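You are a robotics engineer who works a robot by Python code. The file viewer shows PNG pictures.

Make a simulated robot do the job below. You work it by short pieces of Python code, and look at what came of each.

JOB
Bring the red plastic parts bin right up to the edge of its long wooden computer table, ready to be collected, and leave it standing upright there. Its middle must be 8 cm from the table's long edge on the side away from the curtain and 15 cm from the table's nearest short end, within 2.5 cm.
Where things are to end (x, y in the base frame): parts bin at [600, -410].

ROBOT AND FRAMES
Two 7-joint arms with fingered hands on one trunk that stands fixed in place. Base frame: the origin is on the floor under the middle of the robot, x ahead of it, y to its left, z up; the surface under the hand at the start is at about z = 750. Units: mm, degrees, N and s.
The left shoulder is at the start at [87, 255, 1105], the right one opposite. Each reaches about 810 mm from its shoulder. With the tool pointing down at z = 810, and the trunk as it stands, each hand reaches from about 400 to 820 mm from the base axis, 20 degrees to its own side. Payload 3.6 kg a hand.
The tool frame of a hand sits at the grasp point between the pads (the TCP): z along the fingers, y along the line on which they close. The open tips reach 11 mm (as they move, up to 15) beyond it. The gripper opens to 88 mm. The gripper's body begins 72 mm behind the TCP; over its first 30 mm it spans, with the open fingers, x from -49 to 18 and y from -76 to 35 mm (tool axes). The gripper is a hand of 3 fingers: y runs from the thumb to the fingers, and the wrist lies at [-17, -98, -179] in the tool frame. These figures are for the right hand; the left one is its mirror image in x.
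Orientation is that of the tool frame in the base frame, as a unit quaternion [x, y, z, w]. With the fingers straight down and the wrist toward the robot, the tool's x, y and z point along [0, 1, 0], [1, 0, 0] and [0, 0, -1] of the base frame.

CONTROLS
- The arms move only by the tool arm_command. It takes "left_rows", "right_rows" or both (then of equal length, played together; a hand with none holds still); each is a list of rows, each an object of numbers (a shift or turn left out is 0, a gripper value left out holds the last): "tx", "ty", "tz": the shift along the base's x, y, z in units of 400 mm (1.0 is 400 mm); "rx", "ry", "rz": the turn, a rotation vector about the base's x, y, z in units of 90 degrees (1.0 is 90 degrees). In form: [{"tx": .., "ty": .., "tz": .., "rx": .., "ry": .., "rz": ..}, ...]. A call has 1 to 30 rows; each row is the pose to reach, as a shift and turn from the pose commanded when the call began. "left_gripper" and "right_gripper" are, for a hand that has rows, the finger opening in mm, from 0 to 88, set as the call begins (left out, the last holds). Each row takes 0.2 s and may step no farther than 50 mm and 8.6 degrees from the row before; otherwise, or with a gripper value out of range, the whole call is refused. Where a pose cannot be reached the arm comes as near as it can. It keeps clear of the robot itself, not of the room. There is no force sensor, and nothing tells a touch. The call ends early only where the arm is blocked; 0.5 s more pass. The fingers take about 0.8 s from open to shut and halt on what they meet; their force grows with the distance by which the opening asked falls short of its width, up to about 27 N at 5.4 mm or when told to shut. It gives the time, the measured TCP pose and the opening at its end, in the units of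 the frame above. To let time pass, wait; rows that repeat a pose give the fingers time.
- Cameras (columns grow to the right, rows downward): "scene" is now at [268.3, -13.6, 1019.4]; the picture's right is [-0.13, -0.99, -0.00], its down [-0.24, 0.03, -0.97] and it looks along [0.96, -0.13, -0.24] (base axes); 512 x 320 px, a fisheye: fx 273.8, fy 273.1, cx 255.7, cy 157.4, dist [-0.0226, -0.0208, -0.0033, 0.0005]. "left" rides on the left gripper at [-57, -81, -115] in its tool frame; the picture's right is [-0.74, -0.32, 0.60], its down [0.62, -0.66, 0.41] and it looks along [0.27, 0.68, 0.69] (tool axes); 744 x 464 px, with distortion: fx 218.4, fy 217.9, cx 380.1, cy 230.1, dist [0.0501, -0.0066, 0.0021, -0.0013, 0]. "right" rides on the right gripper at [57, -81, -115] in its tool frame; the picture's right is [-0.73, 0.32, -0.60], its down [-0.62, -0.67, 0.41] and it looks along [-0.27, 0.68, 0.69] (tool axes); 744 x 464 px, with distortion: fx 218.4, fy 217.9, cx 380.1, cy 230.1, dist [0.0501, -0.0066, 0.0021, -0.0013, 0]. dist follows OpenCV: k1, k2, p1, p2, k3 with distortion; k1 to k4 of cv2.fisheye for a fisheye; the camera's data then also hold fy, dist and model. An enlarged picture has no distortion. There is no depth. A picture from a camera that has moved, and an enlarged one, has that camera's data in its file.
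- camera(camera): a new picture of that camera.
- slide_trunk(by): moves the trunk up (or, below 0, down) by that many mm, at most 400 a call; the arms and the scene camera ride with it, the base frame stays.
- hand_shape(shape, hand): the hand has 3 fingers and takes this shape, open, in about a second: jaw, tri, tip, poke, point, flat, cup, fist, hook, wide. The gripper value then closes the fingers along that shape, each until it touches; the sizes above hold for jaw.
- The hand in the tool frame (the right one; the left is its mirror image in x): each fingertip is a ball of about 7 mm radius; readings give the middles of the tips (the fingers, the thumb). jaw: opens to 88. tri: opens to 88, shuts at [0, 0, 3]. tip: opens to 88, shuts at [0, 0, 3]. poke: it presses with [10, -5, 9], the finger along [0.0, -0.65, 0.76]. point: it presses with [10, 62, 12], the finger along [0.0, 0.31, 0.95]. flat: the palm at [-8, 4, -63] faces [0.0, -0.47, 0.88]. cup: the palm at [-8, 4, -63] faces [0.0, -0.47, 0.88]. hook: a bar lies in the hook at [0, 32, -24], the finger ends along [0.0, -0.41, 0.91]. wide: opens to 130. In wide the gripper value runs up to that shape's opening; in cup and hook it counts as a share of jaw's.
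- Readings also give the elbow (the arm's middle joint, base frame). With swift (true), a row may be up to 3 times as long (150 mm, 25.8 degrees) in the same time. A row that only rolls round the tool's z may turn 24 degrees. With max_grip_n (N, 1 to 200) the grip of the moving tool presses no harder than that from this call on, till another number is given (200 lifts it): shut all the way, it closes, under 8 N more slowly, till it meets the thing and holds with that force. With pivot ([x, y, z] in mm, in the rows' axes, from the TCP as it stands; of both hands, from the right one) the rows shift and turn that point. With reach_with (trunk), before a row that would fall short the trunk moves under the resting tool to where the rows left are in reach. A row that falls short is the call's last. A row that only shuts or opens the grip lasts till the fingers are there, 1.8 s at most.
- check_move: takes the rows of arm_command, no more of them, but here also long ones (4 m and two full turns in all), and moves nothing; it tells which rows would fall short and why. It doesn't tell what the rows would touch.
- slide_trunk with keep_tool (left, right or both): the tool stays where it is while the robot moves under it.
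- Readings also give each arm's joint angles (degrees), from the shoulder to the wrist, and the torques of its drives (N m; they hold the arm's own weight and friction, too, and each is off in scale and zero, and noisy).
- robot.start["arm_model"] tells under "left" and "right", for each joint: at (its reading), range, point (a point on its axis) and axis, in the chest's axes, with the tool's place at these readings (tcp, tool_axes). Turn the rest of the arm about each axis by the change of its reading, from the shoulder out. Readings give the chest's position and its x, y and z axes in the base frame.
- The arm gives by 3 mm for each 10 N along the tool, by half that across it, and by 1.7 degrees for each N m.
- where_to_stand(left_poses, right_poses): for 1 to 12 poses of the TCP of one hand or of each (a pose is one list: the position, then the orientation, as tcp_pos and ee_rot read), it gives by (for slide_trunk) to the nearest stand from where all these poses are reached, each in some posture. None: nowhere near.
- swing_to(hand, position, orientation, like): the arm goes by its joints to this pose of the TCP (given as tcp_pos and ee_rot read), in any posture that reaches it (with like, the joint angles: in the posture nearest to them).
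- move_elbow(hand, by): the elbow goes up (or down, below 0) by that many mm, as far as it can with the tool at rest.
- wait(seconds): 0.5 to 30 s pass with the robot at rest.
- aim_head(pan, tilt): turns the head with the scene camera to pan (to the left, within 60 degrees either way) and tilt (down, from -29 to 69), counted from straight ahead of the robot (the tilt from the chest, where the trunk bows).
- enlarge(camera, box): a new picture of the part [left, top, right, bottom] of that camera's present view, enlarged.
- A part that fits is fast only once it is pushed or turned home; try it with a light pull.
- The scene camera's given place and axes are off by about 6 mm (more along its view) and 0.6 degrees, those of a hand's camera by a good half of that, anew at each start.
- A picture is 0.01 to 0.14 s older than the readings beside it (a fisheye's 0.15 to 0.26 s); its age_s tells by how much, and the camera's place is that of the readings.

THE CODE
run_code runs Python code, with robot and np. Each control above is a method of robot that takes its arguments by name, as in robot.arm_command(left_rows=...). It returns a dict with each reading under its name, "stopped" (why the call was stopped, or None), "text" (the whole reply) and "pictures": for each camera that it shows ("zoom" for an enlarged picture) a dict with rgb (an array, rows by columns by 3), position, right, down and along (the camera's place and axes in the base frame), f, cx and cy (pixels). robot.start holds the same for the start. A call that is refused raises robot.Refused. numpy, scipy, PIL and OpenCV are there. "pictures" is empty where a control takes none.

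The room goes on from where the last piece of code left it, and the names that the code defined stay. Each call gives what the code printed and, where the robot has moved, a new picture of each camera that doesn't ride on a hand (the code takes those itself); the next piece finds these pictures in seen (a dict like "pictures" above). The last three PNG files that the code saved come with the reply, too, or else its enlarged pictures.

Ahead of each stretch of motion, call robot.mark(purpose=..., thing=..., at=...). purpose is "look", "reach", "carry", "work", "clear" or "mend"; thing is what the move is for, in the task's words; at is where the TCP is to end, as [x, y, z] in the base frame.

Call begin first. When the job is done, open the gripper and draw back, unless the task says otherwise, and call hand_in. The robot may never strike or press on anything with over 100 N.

Request:
begin()

```text
The code runs in /workdir/runs/start0.
clock: 0.0
left_tcp_pos: [525.3, 90.5, 982.4]
left_ee_rot: [0.707, 0.708, 0.0, -0.001]
left_width: 87.4
left_shape: jaw
left_fingertips: [[-10.1, 50.9, 3.1], [10.3, 51.2, 2.6], [0.1, -50.6, 1.6]]
left_joint angles: [74.7, 18.8, -49.4, 115.1, 36.6, -115.6, 60.9]
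left_joint torques: [14.14, -0.75, 4.42, 2.53, -0.24, 0.17, 0.1]
left_elbow: [366.7, 331.9, 994.7]
right_tcp_pos: [482.0, -307.5, 1008.6]
right_ee_rot: [0.707, 0.708, 0.0, -0.001]
right_width: 87.7
right_shape: jaw
right_fingertips: [[9.8, 51.1, 2.6], [-10.4, 51.3, 3.2], [-0.3, -51.0, 1.4]]
right_joint angles: [57.8, 51.0, -17.3, 128.7, 56.8, -110.3, 42.3]
right_joint torques: [10.11, 4.67, 5.24, 1.78, 0.01, 0.36, 0.04]
right_elbow: [257.6, -489.9, 991.4]
trunk travel left (down, up): [-250.0, 507.0]
chest position: [70.8, -1.0, 1108.5]
chest axes: [[0.9842, 0.0001, -0.1773], [0.0, 1.0, 0.0007], [0.1773, -0.0007, 0.9842]]
head pan, tilt: [-7.4, 13.8]
at 0 s; pictures: scene
```

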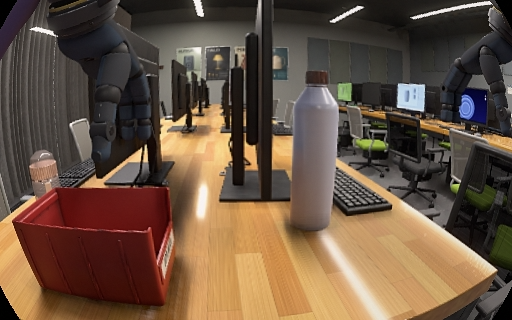

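```python
from PIL import Image
import json
print(robot.start.keys())
p=robot.start['pictures']['scene']
print({k:v for k,v in p.items() if k!='rgb'})
def save(p,name,s=1):
    im=Image.fromarray(p['rgb'])
    if s!=1: im=im.resize((im.width*s,im.height*s),Image.LANCZOS)
    im.save(name)
S0=robot.camera(camera='scene')['pictures']['scene']
L0=robot.camera(camera='left')['pictures']['left']
R0=robot.camera(camera='right')['pictures']['right']
save(S0,'s0.png',3);save(L0,'l0.png',2);save(R0,'r0.png',2)
for q in (L0,R0): print({k:v for k,v in q.items() if k!='rgb'})
print(robot.start['arm_model'])
```

```text
dict_keys(['stopped', 'text', 'clock', 'left_tcp_pos', 'left_ee_rot', 'left_width', 'left_shape', 'left_fingertips', 'left_joint angles', 'left_joint torques', 'left_elbow', 'right_tcp_pos', 'right_ee_rot', 'right_width', 'right_shape', 'right_fingertips', 'right_joint angles', 'right_joint torques', 'right_elbow', 'trunk travel left (down, up)', 'chest position', 'chest axes', 'head pan, tilt', 'pictures', 'arm_model'])
{'position': array([ 268.3,  -13.6, 1019.4]), 'right': array([-1.297e-01, -9.916e-01, -2.000e-04]), 'down': array([-0.24  ,  0.0316, -0.9702]), 'along': array([ 0.9621, -0.1258, -0.2421]), 'f': 273.8, 'cx': 255.7, 'cy': 157.4, 'fy': 273.1, 'dist': array([-0.0226, -0.0208, -0.0033,  0.0005]), 'model': 'fisheye', 'age_s': 0.212}
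{'position': array([ 445.2,   31.7, 1098.8]), 'right': array([-0.3191, -0.7337, -0.5998]), 'down': array([-0.6644,  0.6246, -0.4104]), 'along': array([ 0.6757,  0.2676, -0.6868]), 'f': 218.4, 'cx': 380.1, 'cy': 230.1, 'fy': 217.9, 'dist': array([ 0.0501, -0.0066,  0.0021, -0.0013,  0.    ]), 'model': 'radial', 'age_s': 0.028}
{'position': array([ 400.8, -250.4, 1125.5]), 'right': array([ 0.3184, -0.7352,  0.5983]), 'down': array([-0.6652, -0.623 , -0.4115]), 'along': array([ 0.6753, -0.267 , -0.6875]), 'f': 218.4, 'cx': 380.1, 'cy': 230.1, 'fy': 217.9, 'dist': array([ 0.0501, -0.0066,  0.0021, -0.0013,  0.    ]), 'model': 'radial', 'age_s': 0.051}
{'left': {'at': [74.69, 18.84, -49.39, 115.15, 36.57, -115.62, 60.86], 'range': [[-66.0, 170.0], [-23.0, 147.0], [-147.0, 147.0], [2.0, 144.0], [-164.0, 164.0], [-115.0, 115.0], [-172.0, 172.0]], 'point': [[15.7, 187.3, 0.2], [15.7, 255.4, 0.2], [101.3, 285.6, -22.9], [312.7, 335.1, -60.3], [339.9, 262.2, -3.0], [335.9, 108.0, 117.7], [376.3, 108.0, 80.5]], 'axis': [[-0.0001, -1.0, 0.0007], [0.2603, 0.0006, 0.9655], [-0.9138, -0.3227, 0.2466], [0.0052, -0.6165, -0.7873], [0.0208, 0.7872, -0.6163], [-0.5915, -0.4873, -0.6424], [-0.7358, 0.0003, 0.6772]], 'slides': [False, False, False, False, False, False, False], 'tcp': [464.3, 91.2, -40.7], 'tool_axes': [[-0.0001, 1.0, -0.0005], [0.9837, 0.0002, 0.18], [0.18, -0.0005, -0.9837]]}, 'right': {'at': [57.76, 51.04, -17.26, 128.71, 56.77, -110.3, 42.28], 'range': [[-66.0, 170.0], [-23.0, 147.0], [-147.0, 147.0], [2.0, 144.0], [-164.0, 164.0], [-115.0, 115.0], [-172.0, 172.0]], 'point': [[15.7, -185.8, 0.5], [15.7, -253.9, 0.5], [65.6, -326.7, -30.6], [202.5, -491.1, -83.3], [247.1, -447.1, -9.7], [289.1, -323.3, 136.1], [329.6, -323.3, 98.8]], 'axis': [[-0.0001, -1.0, 0.0007], [-0.5302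, -0.0005, -0.8479], [0.5331, -0.7778, -0.3329], [-0.4723, -0.6, 0.6457], [0.2144, 0.6324, 0.7444], [0.4563, -0.7387, 0.4961], [0.7355, -0.0006, -0.6775]], 'slides': [False, False, False, False, False, False, False], 'tcp': [417.5, -306.7, -22.4], 'tool_axes': [[-0.0007, 1.0, -0.0016], [0.9837, 0.0009, 0.1797], [0.1797, -0.0015, -0.9837]]}}
at 0 s; pictures: s0.png, l0.png, r0.png
```

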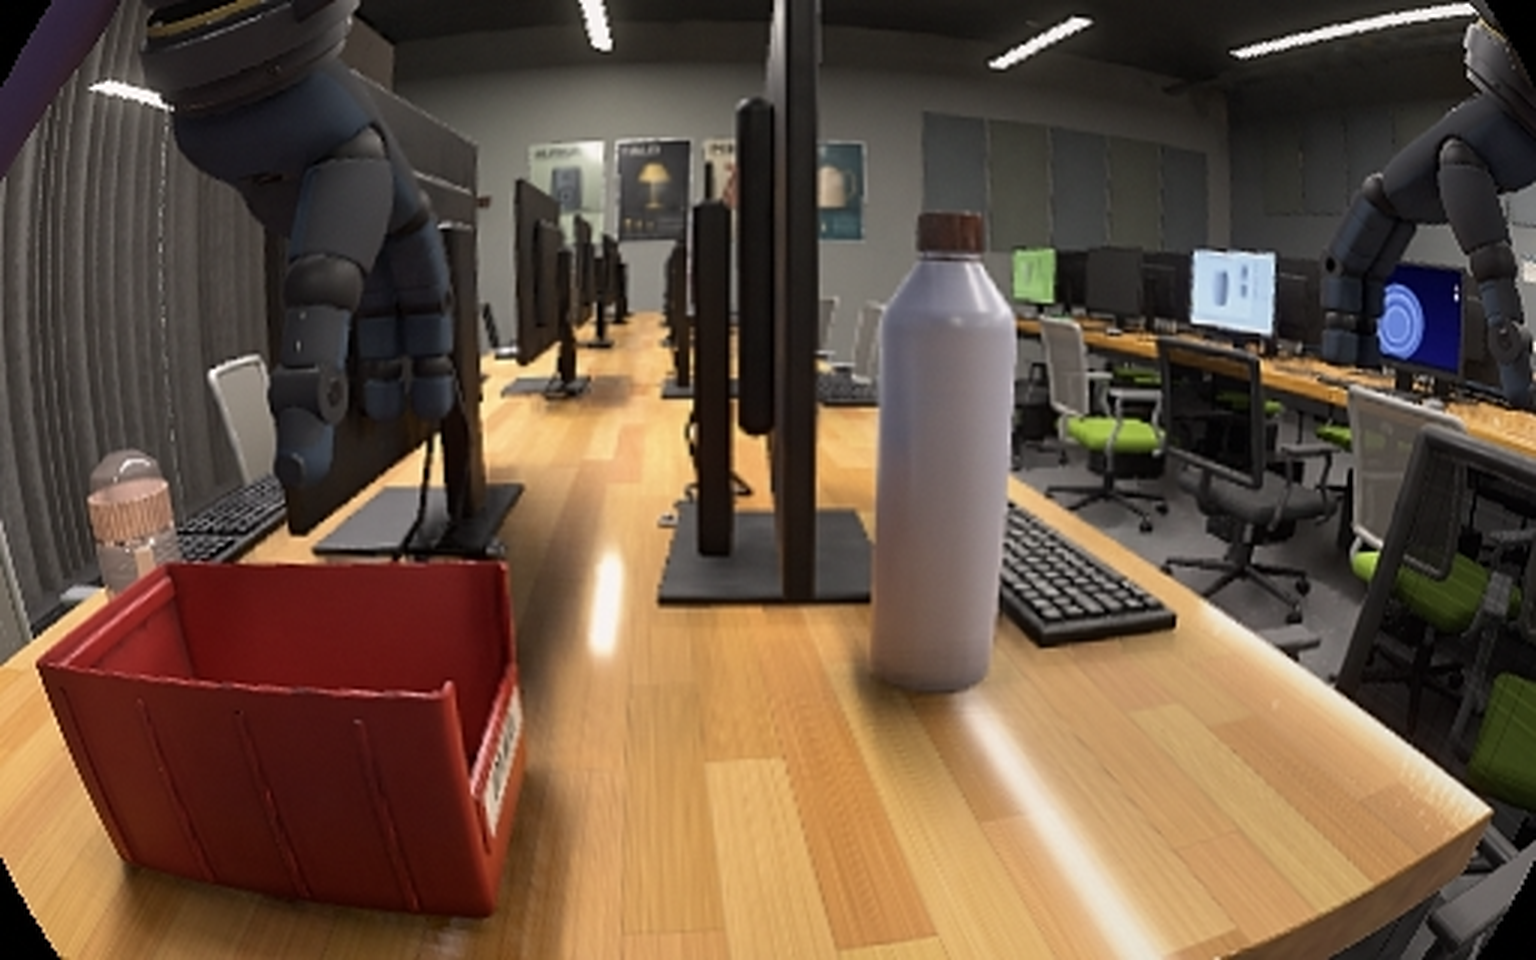

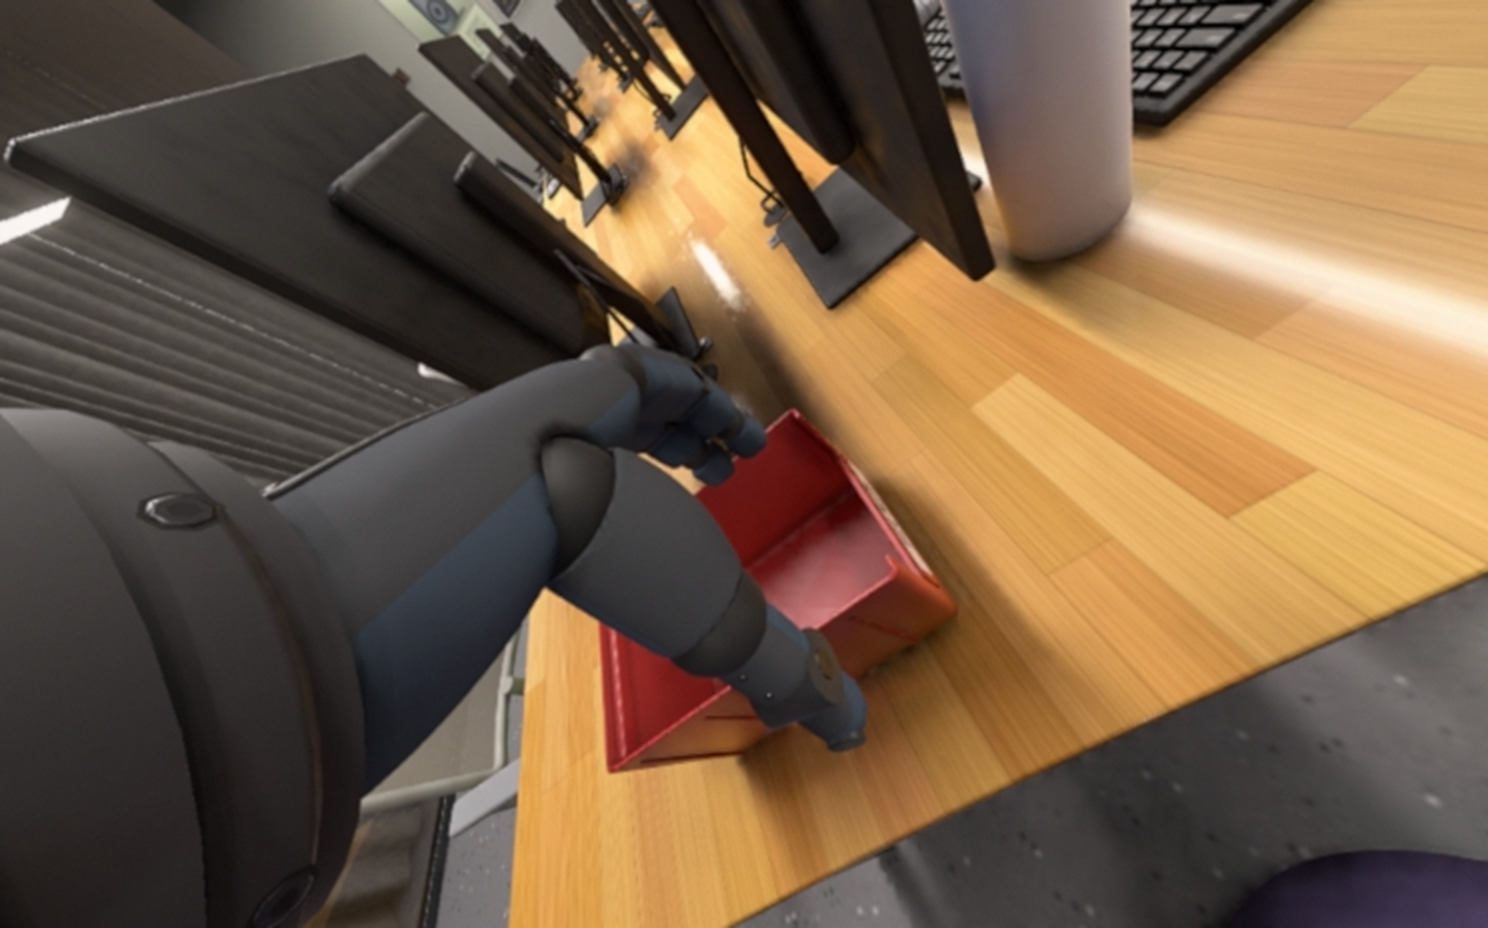

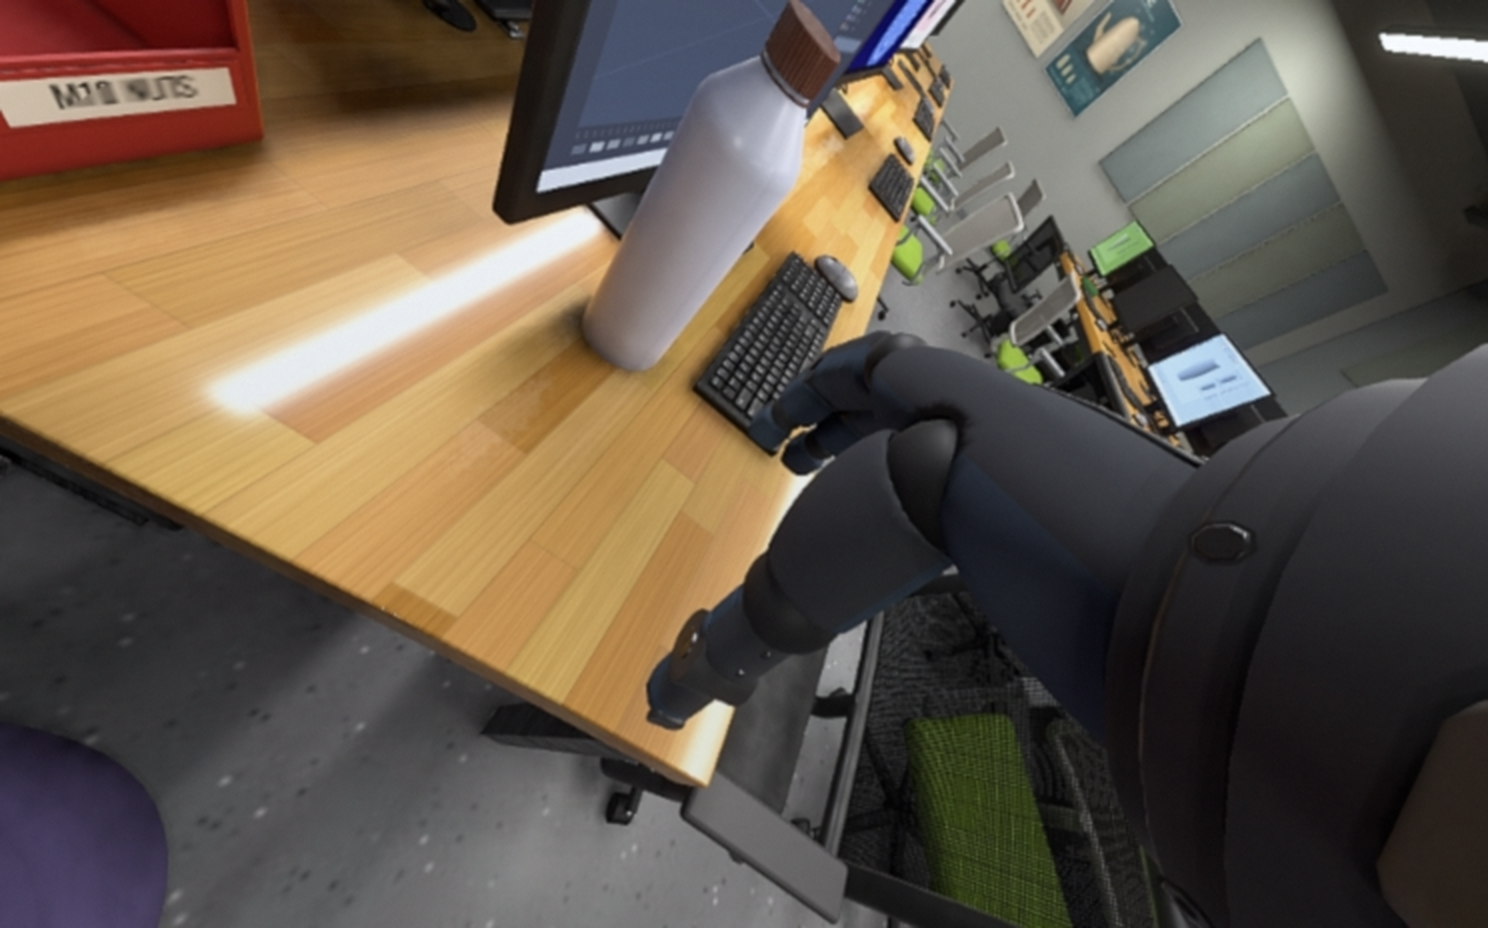

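```python
import cv2
def K(p): return np.array([[p['f'],0,p['cx']],[0,p.get('fy',p['f']),p['cy']],[0,0,1.]])
def Rm(p): return np.array([p['right'],p['down'],p['along']]).T
def ray(p,u,v):
    pt=np.array([[[u,v]]],float)
    m=p.get('model')
    if m=='fisheye': n=cv2.fisheye.undistortPoints(pt,K(p),np.array(p['dist']))[0,0]
    elif m=='radial': n=cv2.undistortPointsIter(pt,K(p),np.array(p['dist']),None,None,(3,100,1e-9))[0,0]
    else: n=np.array([(u-p['cx'])/p['f'],(v-p['cy'])/p.get('fy',p['f'])])
    d=Rm(p)@np.array([n[0],n[1],1.]); return d/np.linalg.norm(d)
def onz(p,u,v,z=750):
    d=ray(p,u,v); o=np.array(p['position']); return o+d*(z-o[2])/d[2]
def proj(p,P):
    P=np.atleast_2d(np.array(P,float)); c=(P-np.array(p['position']))@Rm(p)
    m=p.get('model')
    if m=='fisheye':
        r=np.hypot(c[:,0],c[:,1]);th=np.arctan2(r,c[:,2]);k=p['dist']
        td=th*(1+k[0]*th**2+k[1]*th**4+k[2]*th**6+k[3]*th**8)
        return np.c_[p['cx']+p['f']*td*c[:,0]/r,p['cy']+p['fy']*td*c[:,1]/r]
    d=np.array(p['dist']) if m=='radial' else np.zeros(5)
    return cv2.projectPoints(c,np.zeros(3),np.zeros(3),K(p),d)[0][:,0]
def tri(obs):
    A=np.zeros((3,3));b=np.zeros(3)
    for p,u,v in obs:
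        d=ray(p,u,v);M=np.eye(3)-np.outer(d,d);A+=M;b+=M@np.array(p['position'])
    X=np.linalg.solve(A,b)
    return X,[np.round(proj(p,X)[0]-[u,v],1) for p,u,v in obs]
np.set_printoptions(precision=1,suppress=True)
Z1=robot.enlarge(camera='scene',box=[0,170,200,320])['pictures']['zoom']
Z2=robot.enlarge(camera='left',box=[280,190,500,400])['pictures']['zoom']
Z3=robot.enlarge(camera='right',box=[0,0,200,130])['pictures']['zoom']
for z in (Z1,Z2,Z3): print(z['rgb'].shape,{k:v for k,v in z.items() if k!='rgb'})
save(Z1,'z1.png');save(Z2,'z2.png');save(Z3,'z3.png')
```

```text
(512, 512, 3) {'position': array([ 268.3,  -13.6, 1019.4]), 'right': array([-0.1, -1. , -0. ]), 'down': array([-0.2,  0. , -1. ]), 'along': array([ 1. , -0.1, -0.2]), 'f': 244.1, 'cx': 523.2, 'cy': -11.6, 'age_s': 0.212}
(462, 744, 3) {'position': array([ 445.2,   31.7, 1098.8]), 'right': array([-0.3, -0.7, -0.6]), 'down': array([-0.7,  0.6, -0.4]), 'along': array([ 0.7,  0.3, -0.7]), 'f': 491.3, 'cx': 349.9, 'cy': 90.2, 'age_s': 0.028}
(462, 744, 3) {'position': array([ 400.8, -250.4, 1125.5]), 'right': array([ 0.3, -0.7,  0.6]), 'down': array([-0.7, -0.6, -0.4]), 'along': array([ 0.7, -0.3, -0.7]), 'f': 807.7, 'cx': 1328.6, 'cy': 806.4, 'age_s': 0.051}
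at 0 s; pictures: z1.png, z2.png, z3.png
```

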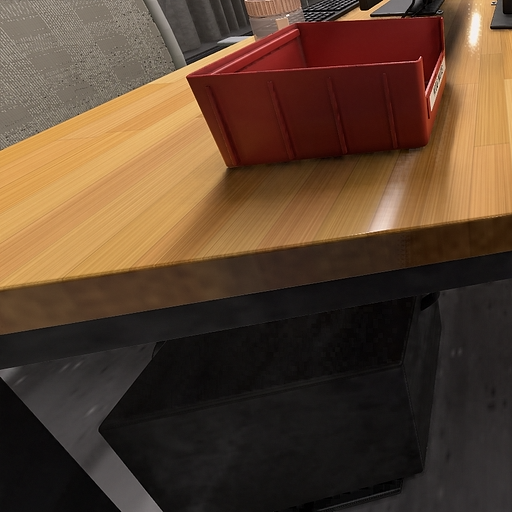

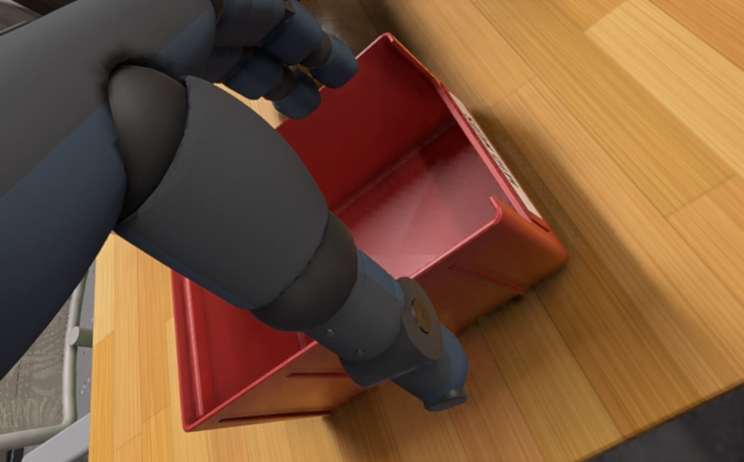

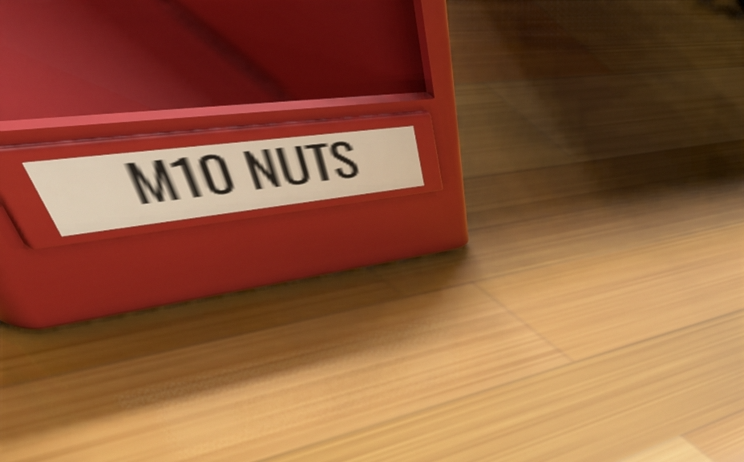

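```python
def s3(x,y): return (S0,(x+.5)/3-.5,(y+.5)/3-.5)
def l2(x,y): return (L0,(x+.5)/2-.5,(y+.5)/2-.5)
def r2(x,y): return (R0,(x+.5)/2-.5,(y+.5)/2-.5)
print('near top back',tri([s3(39,661),l2(611,771)]))
print('near top front',tri([s3(451,683),l2(890,558)]))
print('far top front',tri([s3(506,563),l2(795,409)]))
print('near bot front',tri([s3(492,916),l2(957,610)]))
print('near bot back',tri([s3(128,862),l2(745,753)]))
print('table corner',tri([s3(1492,815),r2(709,785)]))
print('kbd corner',tri([s3(1043,645),r2(695,388),l2(1160,127)]))
print('monitor base',tri([s3(659,603),l2(832,308)]))
print('monitor low corner',tri([l2(980,280),r2(508,222)]))
print('bottle top',tri([s3(951,215),r2(812,35)]))
for n,o in dict(far_top_back=s3(163,564)).items(): print(n,onz(*o,z=860))
print('table edge L',[onz(*l2(*q)) for q in [(725,926),(1000,785),(1250,672),(1486,574)]])
print('table edge R',[onz(*r2(*q)) for q in [(0,412),(300,565),(550,697),(709,785)]])
print('long edge R',[onz(*r2(*q)) for q in [(709,785),(733,710),(868,330),(900,225),(955,80)]])
print('long edge S',[onz(*s3(*q)) for q in [(1492,815),(1340,695),(1200,595),(1015,477)]])
print('short edge S',[onz(*s3(*q)) for q in [(1492,815),(1350,895),(1215,958)]])
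print('bottle',onz(*s3(930,690)),onz(*r2(615,368)),onz(*l2(1070,258)))
print('far bot front',onz(*r2(262,138)))
print('kbd',onz(*s3(1043,645)),onz(*s3(1177,628)),onz(*r2(695,388)),onz(*r2(773,455)))
```

```text
near top back (array([542.2, 311. , 868.2]), [array([-0.8, -0.5]), array([ 1.2, -1.1])])
near top front (array([551.1,  76.7, 866.9]), [array([-1.,  0.]), array([ 0.8, -0.8])])
far top front (array([693.3,  77.3, 865.9]), [array([-0.3,  0. ]), array([ 0.2, -0.3])])
near bot front (array([547.8,  81.1, 739.2]), [array([-0.7,  0. ]), array([ 0.4, -0.5])])
near bot back (array([539.9, 297.1, 746.3]), [array([0.3, 0.1]), array([-0.3,  0.4])])
table corner (array([ 452.8, -484.2,  741.5]), [array([-2.3, -0.6]), array([-0. ,  5.1])])
kbd corner (array([ 776.9, -282.3,  756.3]), [array([-3. , -2.3]), array([-0.1,  3.2]), array([ 1.4, -0.6])])
monitor base (array([915.9,  -5.6, 745.7]), [array([ 0.4, -0.1]), array([-0.2,  0.4])])
monitor low corner (array([700. , -80.7, 839.4]), [array([-1.1, -1.5]), array([-1.2,  1.2])])
bottle top (array([ 753.6, -189.4, 1061.6]), [array([-0.8, -1.7]), array([-1.1,  4.4])])
far_top_back [709.7 327.6 860. ]
table edge L [array([453.6, 347.7, 750. ]), array([453.6, 119.4, 750. ]), array([452.7, -20.8, 750. ]), array([ 450.8, -114.4,  750. ])]
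table edge R [array([456.8, -21.6, 750. ]), array([ 456.6, -160.6,  750. ]), array([ 456.3, -329.7,  750. ]), array([ 457.2, -476.1,  750. ])]
long edge R [array([ 457.2, -476.1,  750. ]), array([ 511.7, -474.9,  750. ]), array([1255.1, -484.4,  750. ]), array([1918.3, -473.1,  750. ]), array([6722.5, -511.8,  750. ])]
long edge S [array([ 442.1, -473.4,  750. ]), array([ 623.9, -478.6,  750. ]), array([ 831.2, -484.6,  750. ]), array([1273.2, -487. ,  750. ])]
short edge S [array([ 442.1, -473.4,  750. ]), array([ 448. , -326.3,  750. ]), array([ 447.5, -233.1,  750. ])]
bottle [ 728.1 -183.1  750. ] [ 735.  -199.6  750. ] [ 734.1 -167.6  750. ]
far bot front [689.3  94.5 750. ]
kbd [ 775.9 -290.5  750. ] [ 773.9 -417.9  750. ] [ 792.  -278.4  750. ] [ 791.9 -408.2  750. ]
at 0 s; pictures: none, as the robot has not moved
```

```python
from scipy.spatial.transform import Rotation as Ro
print('left monitor low corner',onz(*s3(298,535),z=839))
print('left mon base',onz(*s3(313,551)),onz(*s3(500,548)),onz(*s3(524,485)))
for z in (860,880,900,920): print('baby bottle top',onz(*s3(128,452),z=z))
print('left table edge',[onz(*l2(*q)) for q in [(511,926),(521,750),(530,610)]])
print('left kbd',onz(*s3(225,565)))
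R_down=Ro.from_matrix(np.array([[0,1,0],[1,0,0],[0,0,-1]]).T)
def ori(yaw,pitch=0): return Ro.from_euler('z',yaw,degrees=True)*Ro.from_euler('y',pitch,degrees=True)*R_down
def pose(p,R): return [float(x) for x in p]+[float(x) for x in R.as_quat()]
print(robot.where_to_stand(right_poses=[pose((547,195,830),ori(0)),pose((547,195,900),ori(0)),pose((600,-337,830),ori(-90)),pose((600,-337,900),ori(-90))])['text'])
print(robot.where_to_stand(left_poses=[pose((547,195,830),ori(0)),pose((600,-337,830),ori(-90))])['text'])
def row(p0,R0_,p,R):
    d=(np.array(p,float)-p0)/400; r=(R*R0_.inv()).as_rotvec(degrees=True)/90
    return dict(tx=float(d[0]),ty=float(d[1]),tz=float(d[2]),rx=float(r[0]),ry=float(r[1]),rz=float(r[2]))
st=robot.start
pR=np.array(st['right_tcp_pos']);RR=Ro.from_quat(st['right_ee_rot']);pL=np.array(st['left_tcp_pos']);RL=Ro.from_quat(st['left_ee_rot'])
rr=[((482,-200,980),ori(0)),((520,100,930),ori(0)),((547,195,900),ori(0)),((547,195,830),ori(0)),((520,195,880),ori(0)),((500,-150,880),ori(0)),((600,-337,880),ori(-90)),((600,-337,830),ori(-90))]
ll=[((500,250,982),ori(0))]+[((450,470,982),ori(0))]*7
c=robot.check_move(right_rows=[row(pR,RR,*q) for q in rr],left_rows=[row(pL,RL,*q) for q in ll])
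print(c)
```

```text
left monitor low corner [836.9 277.6 839. ]
left mon base [1059.7  375.7  750. ] [1060.4  159.5  750. ] [1317.   174.5  750. ]
baby bottle top [1110.5  666.2  860. ]
baby bottle top [1004.8  580.9  880. ]
baby bottle top [899.1 495.6 900. ]
baby bottle top [793.5 410.3 920. ]
left table edge [array([525.8, 611.1, 750. ]), array([676.7, 614.2, 750. ]), array([864.6, 612.4, 750. ])]
left kbd [1014.   470.4  750. ]
by: None
by: None
{'stopped': None, 'text': 'right hand would fall short: row 3, 4, 5 (row 3: joint 2 at its end (1 is at the shoulder); short by 6.0 mm and 0.0 degrees; another posture of the arm reaches the last pose; with reach_with the robot looks for a place from which the rows are in reach)\nleft fingertips at the last pose, as now bent (base frame): [[499.0, 460.0, 981.0], [499.0, 480.0, 981.0], [397.0, 470.0, 983.0]]\nright fingertips at the last pose, as now bent (base frame): [[609.0, -388.0, 829.0], [589.0, -388.0, 829.0], [599.0, -286.0, 831.0]]', 'right hand would fall short': 'row 3, 4, 5 (row 3: joint 2 at its end (1 is at the shoulder); short by 6.0 mm and 0.0 degrees; another posture of the arm reaches the last pose; with reach_with the robot looks for a place from which the rows are in reach)', 'left fingertips at the last pose, as now bent (base frame)': [[499.0, 460.0, 981.0], [499.0, 480.0, 981.0], [397.0, 470.0, 983.0]], 'right fingertips at the last pose, as now bent (base frame)': [[609.0, -388.0, 829.0], [589.0, -388.0, 829.0], [599.0, -286.0, 831.0]], 'pictures': {}}
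at 0 s; pictures: scene
```

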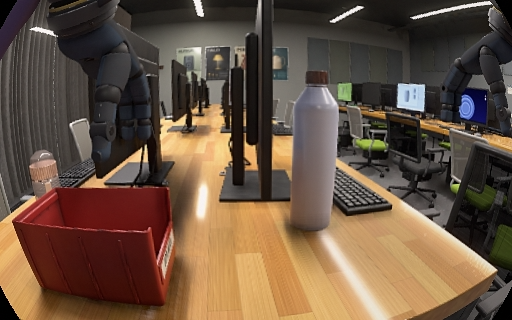

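```python
from scipy.optimize import least_squares
AM=st['arm_model']
def chest(r): return np.array(r['chest position']),np.array(r['chest axes']).T
CH=chest(st)
def fk(hand,q,ch=None):
    ch=ch or CH
    m=AM[hand];R=np.eye(3);t=np.zeros(3);pts=[]
    for i in range(7):
        a=np.array(m['axis'][i]);a=a/np.linalg.norm(a);p=np.array(m['point'][i])
        pts.append(R@p+t)
        Ri=Ro.from_rotvec(a*np.radians(q[i]-m['at'][i])).as_matrix()
        t=t+R@(p-Ri@p);R=R@Ri
    tcp=R@np.array(m['tcp'])+t;Rt=R@np.array(m['tool_axes']).T
    return ch[1]@tcp+ch[0],Ro.from_matrix(ch[1]@Rt),np.array([ch[1]@p+ch[0] for p in pts])
for h in ('left','right'):
    p,R,pts=fk(h,st[h+'_joint angles']);print(p,R.as_quat().round(3),pts)
def ik(hand,p,R,q0,ch=None,w=0.02,margin=0):
    rg=np.array(AM[hand]['range']);lo=rg[:,0]+margin;hi=rg[:,1]-margin
    q0=np.clip(q0,lo+1e-3,hi-1e-3)
    def f(q):
        pp,RR_,_=fk(hand,q,ch)
        return np.r_[pp-p,(RR_*R.inv()).as_rotvec(degrees=True)*4,w*(q-q0)]
    s=least_squares(f,q0,bounds=(lo,hi))
    return s.x,np.linalg.norm(s.fun[:3]),np.linalg.norm(s.fun[3:6])/4
qR=np.array(st['right_joint angles']);qL=np.array(st['left_joint angles'])
for y in (120,150,170,195):
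  for yaw,pitch in ((0,0),(0,-15),(0,-30),(10,0),(20,0)):
    q,e,a=ik('right',np.array([547,y,835]),ori(yaw,pitch),qR)
    print(y,yaw,pitch,q,round(e,1),round(a,1),fk('right',q)[2][3])
```

```text
[520.6  89.9 986.1] [0.7 0.7 0.  0. ] [[  86.3  186.3 1106. ]
 [  86.3  254.4 1106.1]
 [ 166.5  284.6 1068.2]
 [ 367.9  334.   994. ]
 [ 404.9  261.  1045.5]
 [ 422.4  106.7 1164.9]
 [ 455.5  106.7 1121.1]]
[ 477.8 -307.3 1012.2] [0.7 0.7 0.  0. ] [[  86.3 -186.8 1106.1]
 [  86.3 -254.9 1106. ]
 [ 130.  -327.6 1066.5]
 [ 255.5 -491.9  990.3]
 [ 312.5 -447.9 1054.8]
 [ 379.5 -324.2 1191. ]
 [ 412.8 -324.1 1147.1]]
120 0 0 [ 65.8 -13.4 -64.4  72.7  11.3 -92.8  65.2] 0.0 0.0 [ 339.4 -156.8  949.5]
120 0 -15 [ 62.  -10.6 -71.2  80.5  -3.4 -90.5  71.4] 0.0 0.0 [ 329.8 -170.6  927.7]
120 0 -30 [ 59.3  -8.6 -78.6  83.3 -19.  -88.2  78.7] 0.0 0.0 [ 320.8 -180.   912.1]
120 10 0 [ 65.  -10.8 -63.3  75.7  14.3 -88.1  56. ] 0.0 0.0 [ 340.9 -170.8  943.8]
120 20 0 [ 64.4  -8.6 -62.   77.5  18.4 -83.5  46.1] 0.0 0.0 [ 342.  -182.6  939.9]
150 0 0 [ 67.7 -19.1 -65.1  64.3  11.  -90.   66.1] 0.0 0.0 [ 334.7 -127.8  963.4]
150 0 -15 [ 63.7 -16.  -72.3  72.7  -3.2 -88.6  73.1] 0.0 0.0 [ 327.  -142.   940.2]
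150 0 -30 [ 61.  -14.2 -80.1  75.7 -18.2 -87.   80.9] 0.0 0.0 [ 319.3 -150.7  924.1]
150 10 0 [ 66.7 -16.2 -64.1  67.9  13.8 -85.7  56.9] 0.0 0.0 [ 337.6 -142.4  956.4]
150 20 0 [ 66.1 -13.9 -62.8  70.2  17.6 -81.3  46.9] 0.0 0.0 [ 339.9 -154.7  951.5]
170 0 0 [ 69.6 -23.  -66.2  57.7  12.  -87.5  67.1] 0.0 0.0 [ 331.1 -108.4  976.4]
170 0 -15 [ 64.9 -20.  -72.9  66.8  -3.  -86.8  74.1] 0.0 0.0 [ 323.3 -122.2  949.8]
170 0 -30 [ 62.1 -18.1 -81.   69.9 -17.5 -85.8  82.3] 0.0 0.0 [ 316.2 -130.6  933.2]
170 10 0 [ 68.  -20.2 -64.5  62.   13.6 -83.6  57.3] 0.0 0.0 [ 333.8 -122.7  966.4]
170 20 0 [ 67.3 -17.7 -63.2  64.6  17.2 -79.4  47.3] 0.0 0.0 [ 336.9 -135.4  960.7]
195 0 0 [ 85.5 -23.  -89.9  53.5  39.  -78.1  81.6] 6.7 1.4 [ 353.3 -106.2 1036.9]
195 0 -15 [ 78.5 -23.  -89.6  59.4  16.5 -82.5  87.6] 1.6 0.3 [ 343.1 -106.2 1005.4]
195 0 -30 [ 68.6 -23.  -88.2  61.9  -9.2 -84.7  89.2] 0.1 0.0 [ 322.2 -106.2  963. ]
195 10 0 [ 78.  -23.  -77.6  53.2  27.9 -77.3  65.6] 0.1 0.0 [ 344.7 -106.8 1008.5]
195 20 0 [ 69.  -22.8 -63.4  56.6  16.8 -76.5  47.5] 0.0 0.0 [ 331.  -110.   974.4]
at 0 s; pictures: none, as the robot has not moved
```

```python
Z4=robot.enlarge(camera='scene',box=[380,120,512,320])['pictures']['zoom']
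Z5=robot.enlarge(camera='right',box=[300,250,600,464])['pictures']['zoom']
Z6=robot.enlarge(camera='scene',box=[5,180,185,310])['pictures']['zoom']
save(Z4,'z4.png',2);save(Z5,'z5.png',2);save(Z6,'z6.png',2)
for z in (Z4,Z5,Z6): print(z['rgb'].shape,z['f'],z['cx'],z['cy'])
```

```text
(512, 512, 3) 216.5 47.6 47.6
(462, 744, 3) 495.2 221.7 -42.7
(512, 512, 3) 248.6 532.9 -21.3
at 0 s; pictures: z4.png, z5.png, z6.png
```

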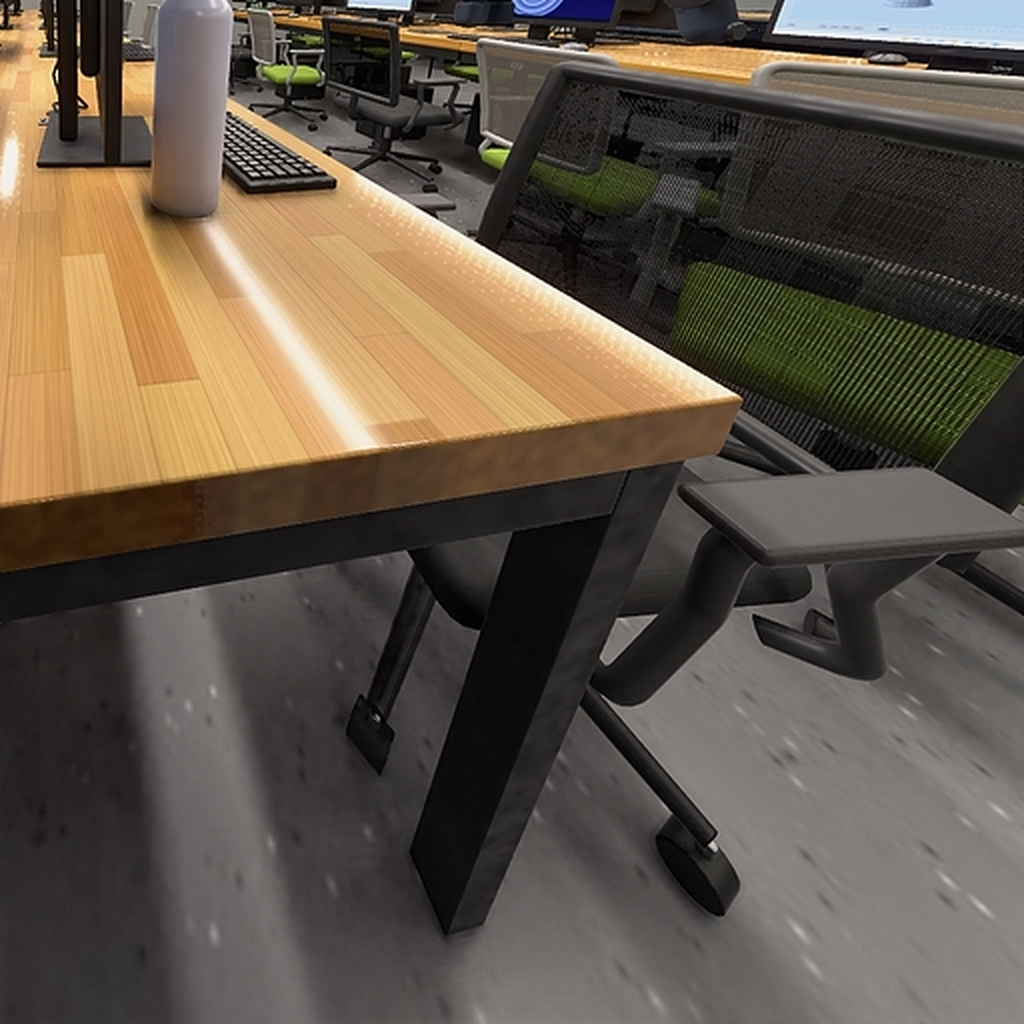

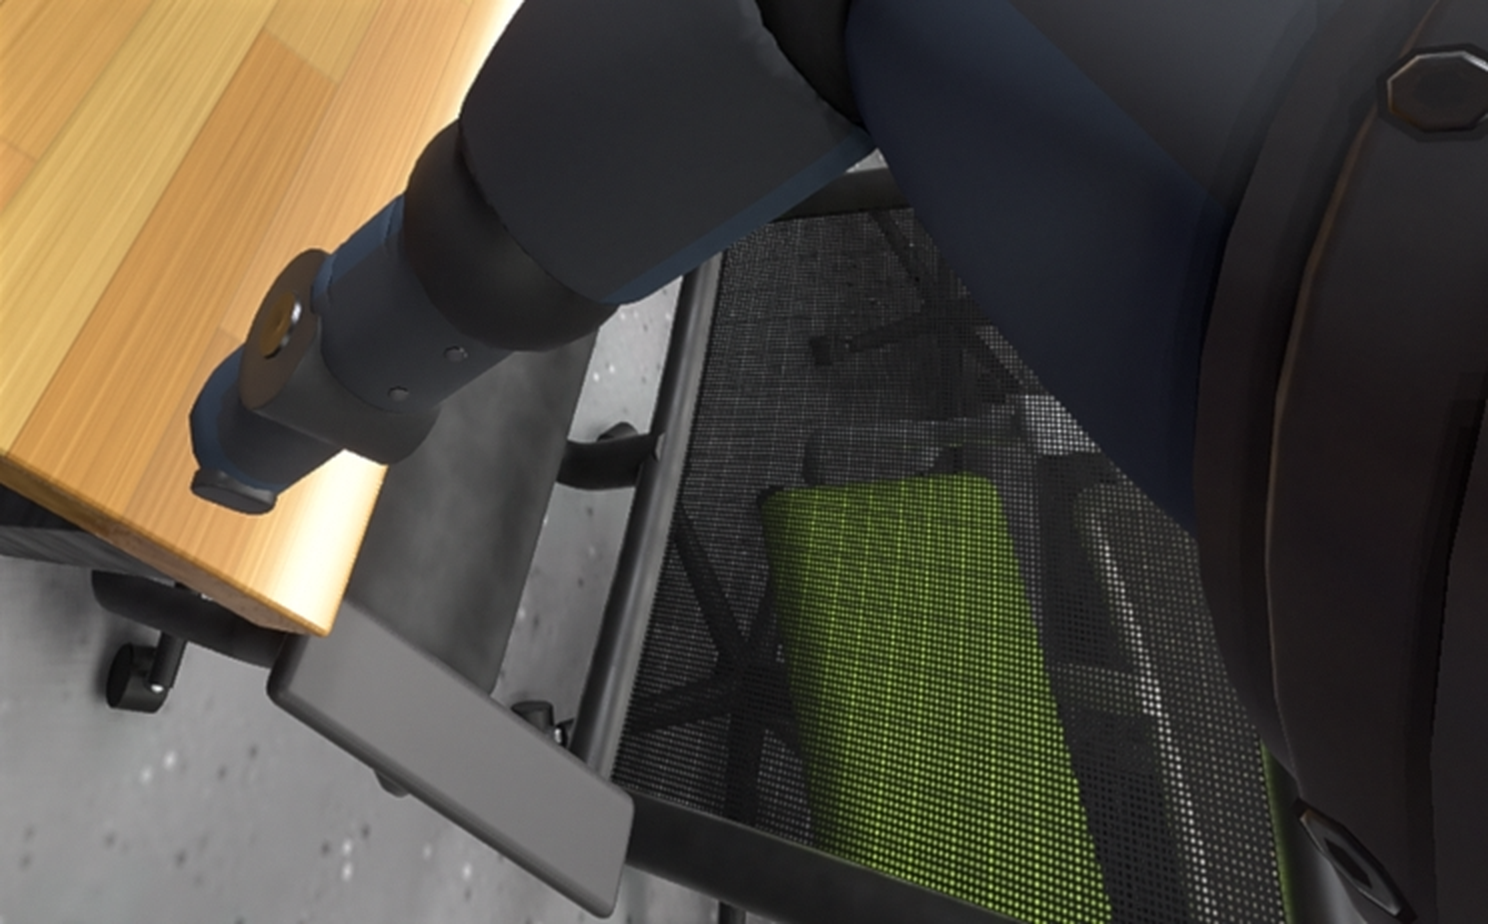

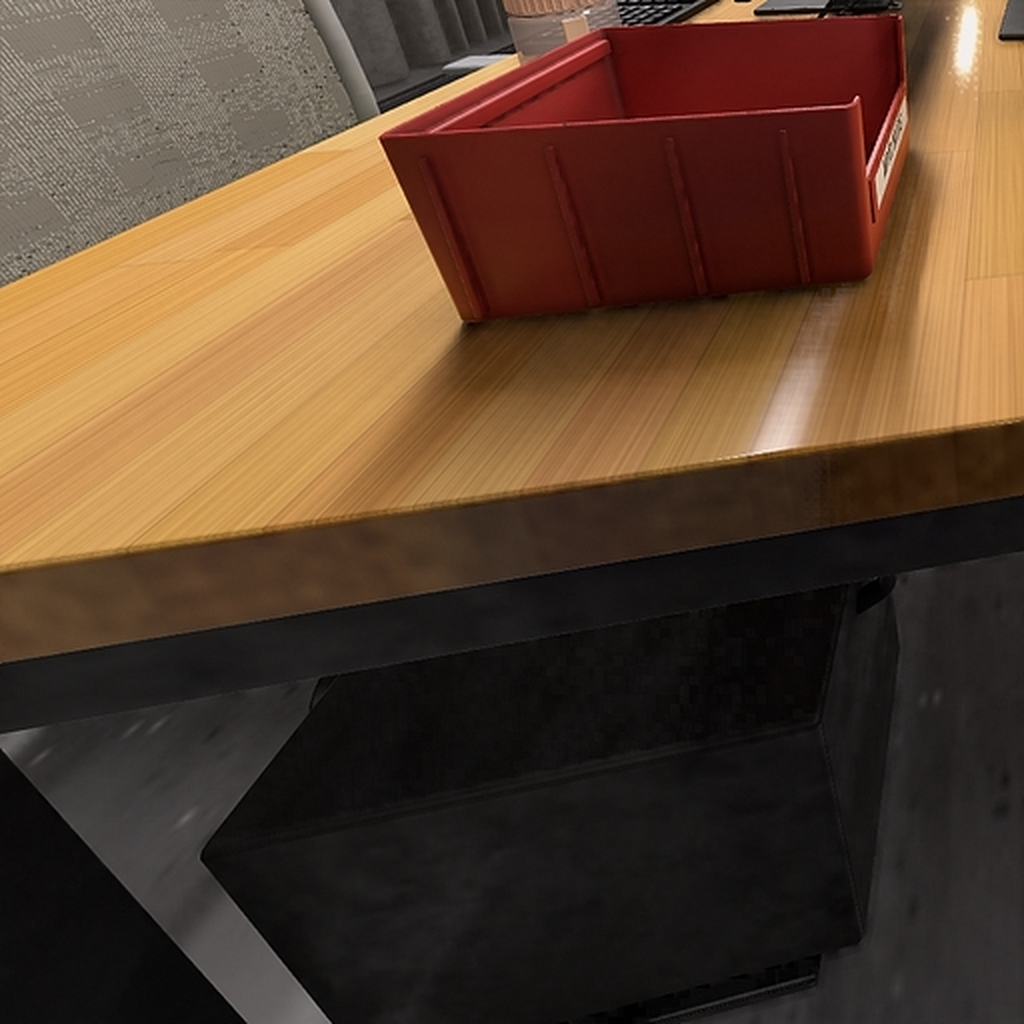

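```python
def zz(Z,x,y,s=2): return (Z,(x+.5)/s-.5,(y+.5)/s-.5)
def onx(p,u,v,x):
    d=ray(p,u,v); o=np.array(p['position']); return o+d*(x-o[0])/d[0]
print('ribs',[onx(*zz(Z6,*q),x=544) for q in [(424,158),(550,147),(670,139),(785,132)]])
print('top',[onx(*zz(Z6,*q),x=546) for q in [(381,137),(857,97),(840,106),(465,322),(870,279)]])
print('armrest',tri([zz(Z4,765,560),zz(Z5,272,690)]))
print('corner',tri([zz(Z4,741,398),zz(Z5,328,634)]))
print('chair top far',[onz(*zz(Z4,560,68),z=z) for z in (950,1000)])
for name,yaw,P in (('cw',-90,(586,-337)),('ccw',90,(614,-483))):
  for pitch in (0,-10,-20):
    q,e,a=ik('right',np.array([*P,835]),ori(yaw,pitch),qR)
    print(name,pitch,q,round(e,1),round(a,1),fk('right',q)[2][[3,5]].ravel())
for y,pitch in ((165,-15),(175,-15),(180,-20),(175,-20),(165,-20)):
    rr=[((482,-200,980),ori(0,-5)),((510,100,930),ori(0,pitch)),((535,y,900),ori(0,pitch)),((547,y,830),ori(0,pitch)),((520,y-20,880),ori(0,pitch)),((490,-150,880),ori(-10,pitch)),((586,-337,880),ori(-90,pitch)),((586,-337,830),ori(-90,pitch))]
    c=robot.check_move(right_rows=[row(pR,RR,*q) for q in rr],left_rows=[row(pL,RL,*q) for q in ll])
    print(y,pitch,c['text'].split('\n')[0])
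```

```text
ribs [array([544. , 298.1, 850.7]), array([544. , 237.5, 851.9]), array([544. , 177. , 851.6]), array([544. , 115.7, 850.8])]
top [array([546. , 316.2, 863.7]), array([546. ,  74.3, 869.2]), array([546. ,  84.3, 864.1]), array([546. , 309.2, 739. ]), array([546. ,  79. , 738.4])]
armrest (array([ 443.1, -555.8,  588.5]), [array([-7.4, -4.1]), array([-0.1,  8.3])])
corner (array([ 451.7, -480.6,  745.9]), [array([-7.1, -2.7]), array([0.1, 9.4])])
chair top far [array([ 591.1, -472.2,  950. ]), array([ 358.5, -141.8, 1000. ])]
cw 0 [  79.3   36.2  -74.2   81.8   44.2 -115.   126.5] 0.0 0.0 [ 340.3 -416.3 1018.6  569.2 -239.2 1014. ]
cw -10 [  87.5   32.9  -91.    79.9   48.1 -115.   132.9] 0.0 0.0 [ 357.4 -400.1 1045.7  569.3 -209.6  994.3]
cw -20 [  48.5    0.7  -14.5   76.7  -52.8 -115.    76.7] 0.0 0.0 [ 302.6 -251.3  879.3  569.2 -183.9  969.7]
ccw 0 [  84.8   32.8  -21.6   11.2   61.7  -99.3 -115.7] 21.5 4.8 [ 352.3 -414.7 1062.   598.  -562.3 1021.7]
ccw -10 [  82.8   34.7  -17.6   11.2   67.4 -101.9 -116.5] 32.2 7.1 [ 344.5 -425.1 1055.1  583.  -582.3 1008.3]
ccw -20 [  80.3   36.1  -13.    11.2   72.6 -104.5 -116.5] 43.3 9.4 [ 336.8 -433.6 1046.5  568.1 -598.7  991.7]
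165 -15 every row is in reach
175 -15 every row is in reach
180 -20 every row is in reach
175 -20 every row is in reach
165 -20 every row is in reach
at 0 s; pictures: scene
```

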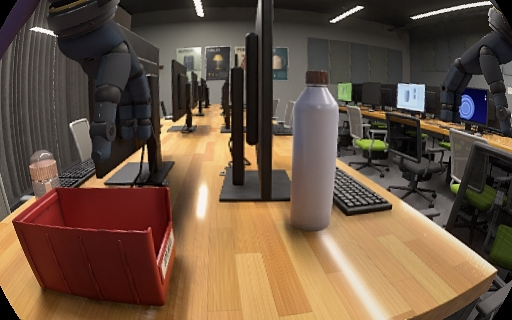

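```python
from scipy.interpolate import PchipInterpolator, CubicSpline
def smooth(way,n,ease=True):
    """way: rows of x,y,z,yaw,pitch; returns n samples on a flowing path"""
    W=np.array(way,float)
    d=np.r_[0,np.cumsum(np.maximum(np.linalg.norm(np.diff(W[:,:3],axis=0),axis=1),5.8*np.linalg.norm(np.diff(W[:,3:],axis=0),axis=1)))]
    f=PchipInterpolator(d,W)
    t=np.linspace(0,1,400);v=np.minimum(1,np.minimum(t,1-t)/0.18+0.15) if ease else np.ones(400)
    s=np.r_[0,np.cumsum((v[1:]+v[:-1])/2)];s/=s[-1]
    return f(np.interp(np.arange(1,n+1)/n,t,s)*d[-1])
def rows_of(p0,R0_,S):
    return [row(p0,R0_,s[:3],ori(s[3],s[4])) for s in S]
def steps(p0,R0_,S):
    P=np.vstack([p0,S[:,:3]]);Rs=[R0_]+[ori(s[3],s[4]) for s in S]
    return np.linalg.norm(np.diff(P,axis=0),axis=1).max().round(1),round(max((Rs[i+1]*Rs[i].inv()).magnitude() for i in range(len(S)))*57.3,1)
for y in (192,196,202):
  for pitch in (-15,-20,-25):
    SR=smooth([[*pR,0,0],[495,-60,965,0,pitch*.6],[518,130,925,0,pitch],[527,y,905,0,pitch]],15)
    SL=smooth([[*pL,0,0],[490,440,990,0,0]],11);SL=np.vstack([SL]+[SL[-1]]*4)
    ex=np.array([[547,y,832,0,pitch],[540,y-10,880,0,pitch]])
    c=robot.check_move(right_rows=rows_of(pR,RR,np.vstack([SR,ex])),left_rows=rows_of(pL,RL,np.vstack([SL,SL[-2:]])))
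    q,e,a=ik('right',np.array([547,y,832]),ori(0,pitch),qR)
    print(y,pitch,steps(pR,RR,SR),steps(pL,RL,SL),c['text'].split('\n')[0],q,round(e,1),fk('right',q)[2][3])
```

```text
192 -15 (np.float64(39.4), 1.6) (np.float64(36.7), 0.1) every row is in reach [ 76.  -23.  -86.8  59.3  12.8 -83.1  85.5] 0.2 [ 339.  -106.2  995.3]
192 -20 (np.float64(39.4), 2.1) (np.float64(36.7), 0.1) every row is in reach [ 69.8 -23.  -82.6  61.   -0.1 -84.1  83.2] 0.1 [ 326.6 -106.4  970.4]
192 -25 (np.float64(39.4), 2.6) (np.float64(36.7), 0.1) every row is in reach [ 65.4 -23.  -81.   62.  -10.1 -83.9  82.7] 0.0 [ 316.  -106.5  953. ]
196 -15 (np.float64(39.7), 1.6) (np.float64(36.7), 0.1) right hand would fall short: row 16 (row 16: joint 2 at its end (1 is at the shoulder); short by 18.0 mm and 0.0 degrees; the last pose is in reach with the trunk moved by 50.0 mm; with reach_with the robot looks for a place from which the rows are in reach) [ 78.2 -23.  -89.7  59.2  16.2 -82.1  87.7] 2.3 [ 342.4 -106.2 1003.6]
196 -20 (np.float64(39.7), 2.1) (np.float64(36.7), 0.1) right hand would fall short: row 16 (row 16: joint 2 at its end (1 is at the shoulder); short by 8.0 mm and 0.0 degrees; another posture of the arm reaches the last pose; with reach_with the robot looks for a place from which the rows are in reach) [ 75.3 -23.  -89.7  60.5   8.2 -83.3  88.8] 1.5 [ 337.  -106.2  991.1]
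196 -25 (np.float64(39.7), 2.7) (np.float64(36.7), 0.1) every row is in reach [ 72.3 -23.  -89.6  61.3   0.2 -84.1  89.6] 1.0 [ 330.7 -106.2  978.2]
202 -15 (np.float64(40.1), 1.6) (np.float64(36.7), 0.1) right hand would fall short: row 16 (row 16: joint 2 at its end (1 is at the shoulder); short by 74.0 mm and 0.0 degrees; the last pose is in reach with the trunk moved by 50.0 mm; with reach_with the robot looks for a place from which the rows are in reach) [ 78.2 -23.  -89.9  59.4  16.3 -81.5  88. ] 5.7 [ 342.5 -106.2 1003.8]
202 -20 (np.float64(40.1), 2.2) (np.float64(36.7), 0.1) right hand would fall short: row 16 (row 16: joint 2 at its end (1 is at the shoulder); short by 64.0 mm and 0.0 degrees; another posture of the arm reaches the last pose; with reach_with the robot looks for a place from which the rows are in reach) [ 75.5 -23.  -89.9  60.6   8.5 -82.7  89.1] 4.9 [ 337.3 -106.2  991.6]
202 -25 (np.float64(40.1), 2.7) (np.float64(36.7), 0.1) right hand would fall short: row 16 (row 16: joint 2 at its end (1 is at the shoulder); short by 56.0 mm and 0.0 degrees; another posture of the arm reaches the last pose; with reach_with the robot looks for a place from which the rows are in reach) [ 72.5 -23.  -89.9  61.4   0.5 -83.4  90. ] 4.4 [ 331.1 -106.2  979. ]
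at 0 s; pictures: scene
```

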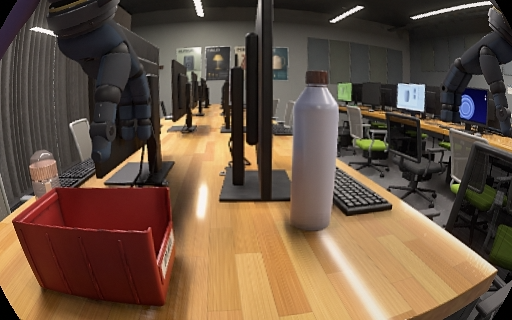

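```python
def ori(yaw,pitch=0,roll=0): return Ro.from_euler('z',yaw,degrees=True)*Ro.from_euler('x',roll,degrees=True)*Ro.from_euler('y',pitch,degrees=True)*R_down
def rows_of(p0,R0_,S): return [row(p0,R0_,s[:3],ori(*s[3:])) for s in S]
def steps(p0,R0_,S):
    P=np.vstack([p0,S[:,:3]]);Rs=[R0_]+[ori(*s[3:]) for s in S]
    return float(np.linalg.norm(np.diff(P,axis=0),axis=1).max().round(1)),round(max((Rs[i+1]*Rs[i].inv()).magnitude() for i in range(len(S)))*57.3,1)
for y in (200,210):
  for pitch,roll in ((-15,15),(-15,20)):
    SR=smooth([[*pR,0,0,0],[495,-60,965,0,pitch*.6,roll*.6],[520,125,925,1,pitch,roll],[530,y-18,905,1,pitch,roll]],14)
    SL=smooth([[*pL,0,0,0],[490,440,990,0,0,0]],11);SL=np.vstack([SL]+[SL[-1]]*3)
    ex=np.array([[546,y,833,1,pitch,roll],[535,y-10,880,1,pitch,roll],[490,-150,880,-10,pitch,roll],[530,-300,880,-55,pitch,roll],[605,-337,870,-90,pitch,roll],[605,-337,833,-90,pitch,roll],[580,-320,920,-90,pitch,roll]])
    c=robot.check_move(right_rows=rows_of(pR,RR,np.vstack([SR,ex])),left_rows=rows_of(pL,RL,np.vstack([SL]+[SL[-1]]*len(ex))))
    q,e,a=ik('right',np.array([546,y,833]),ori(1,pitch,roll),qR)
    q2,e2,a2=ik('right',np.array([605,-337,833]),ori(-90,pitch,roll),q)
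    print(y,pitch,roll,steps(pR,RR,SR),steps(pL,RL,SL),c['text'].split('\n')[0],q,round(e,1),fk('right',q)[2][3],q2,fk('right',q2)[2][[3,5]].ravel())
```

```text
200 -15 15 (41.5, 2.4) (36.7, 0.1) every row is in reach [ 59.6 -19.1 -68.7  68.8  -6.5 -76.3  81.1] 0.0 [ 311. -127.  929.] [  48.4   11.6  -26.    83.4  -32.3 -115.    97.3] [ 298.2 -305.1  880.7  550.6 -196.2  971.2]
200 -15 20 (41.5, 2.8) (36.7, 0.1) every row is in reach [ 57.1 -17.4 -66.9  71.6  -7.9 -73.3  82.9] 0.0 [ 306.2 -135.9  917.2] [  48.    15.6  -30.8   86.5  -27.5 -115.   104.8] [ 293.5 -324.5  881.4  538.8 -196.2  965.9]
210 -15 15 (42.2, 2.4) (36.7, 0.1) every row is in reach [ 60.4 -21.1 -69.1  65.7  -6.4 -75.3  81.9] 0.0 [ 309.7 -117.3  934.7] [  48.4   11.6  -26.    83.4  -32.3 -115.    97.3] [ 298.2 -305.1  880.7  550.6 -196.2  971.2]
210 -15 20 (42.2, 2.9) (36.7, 0.1) every row is in reach [ 57.8 -19.3 -67.3  68.8  -7.9 -72.5  83.7] 0.0 [ 305.7 -126.6  922.7] [  48.    15.6  -30.8   86.5  -27.5 -115.   104.8] [ 293.5 -324.5  881.4  538.8 -196.2  965.9]
at 0 s; pictures: scene
```

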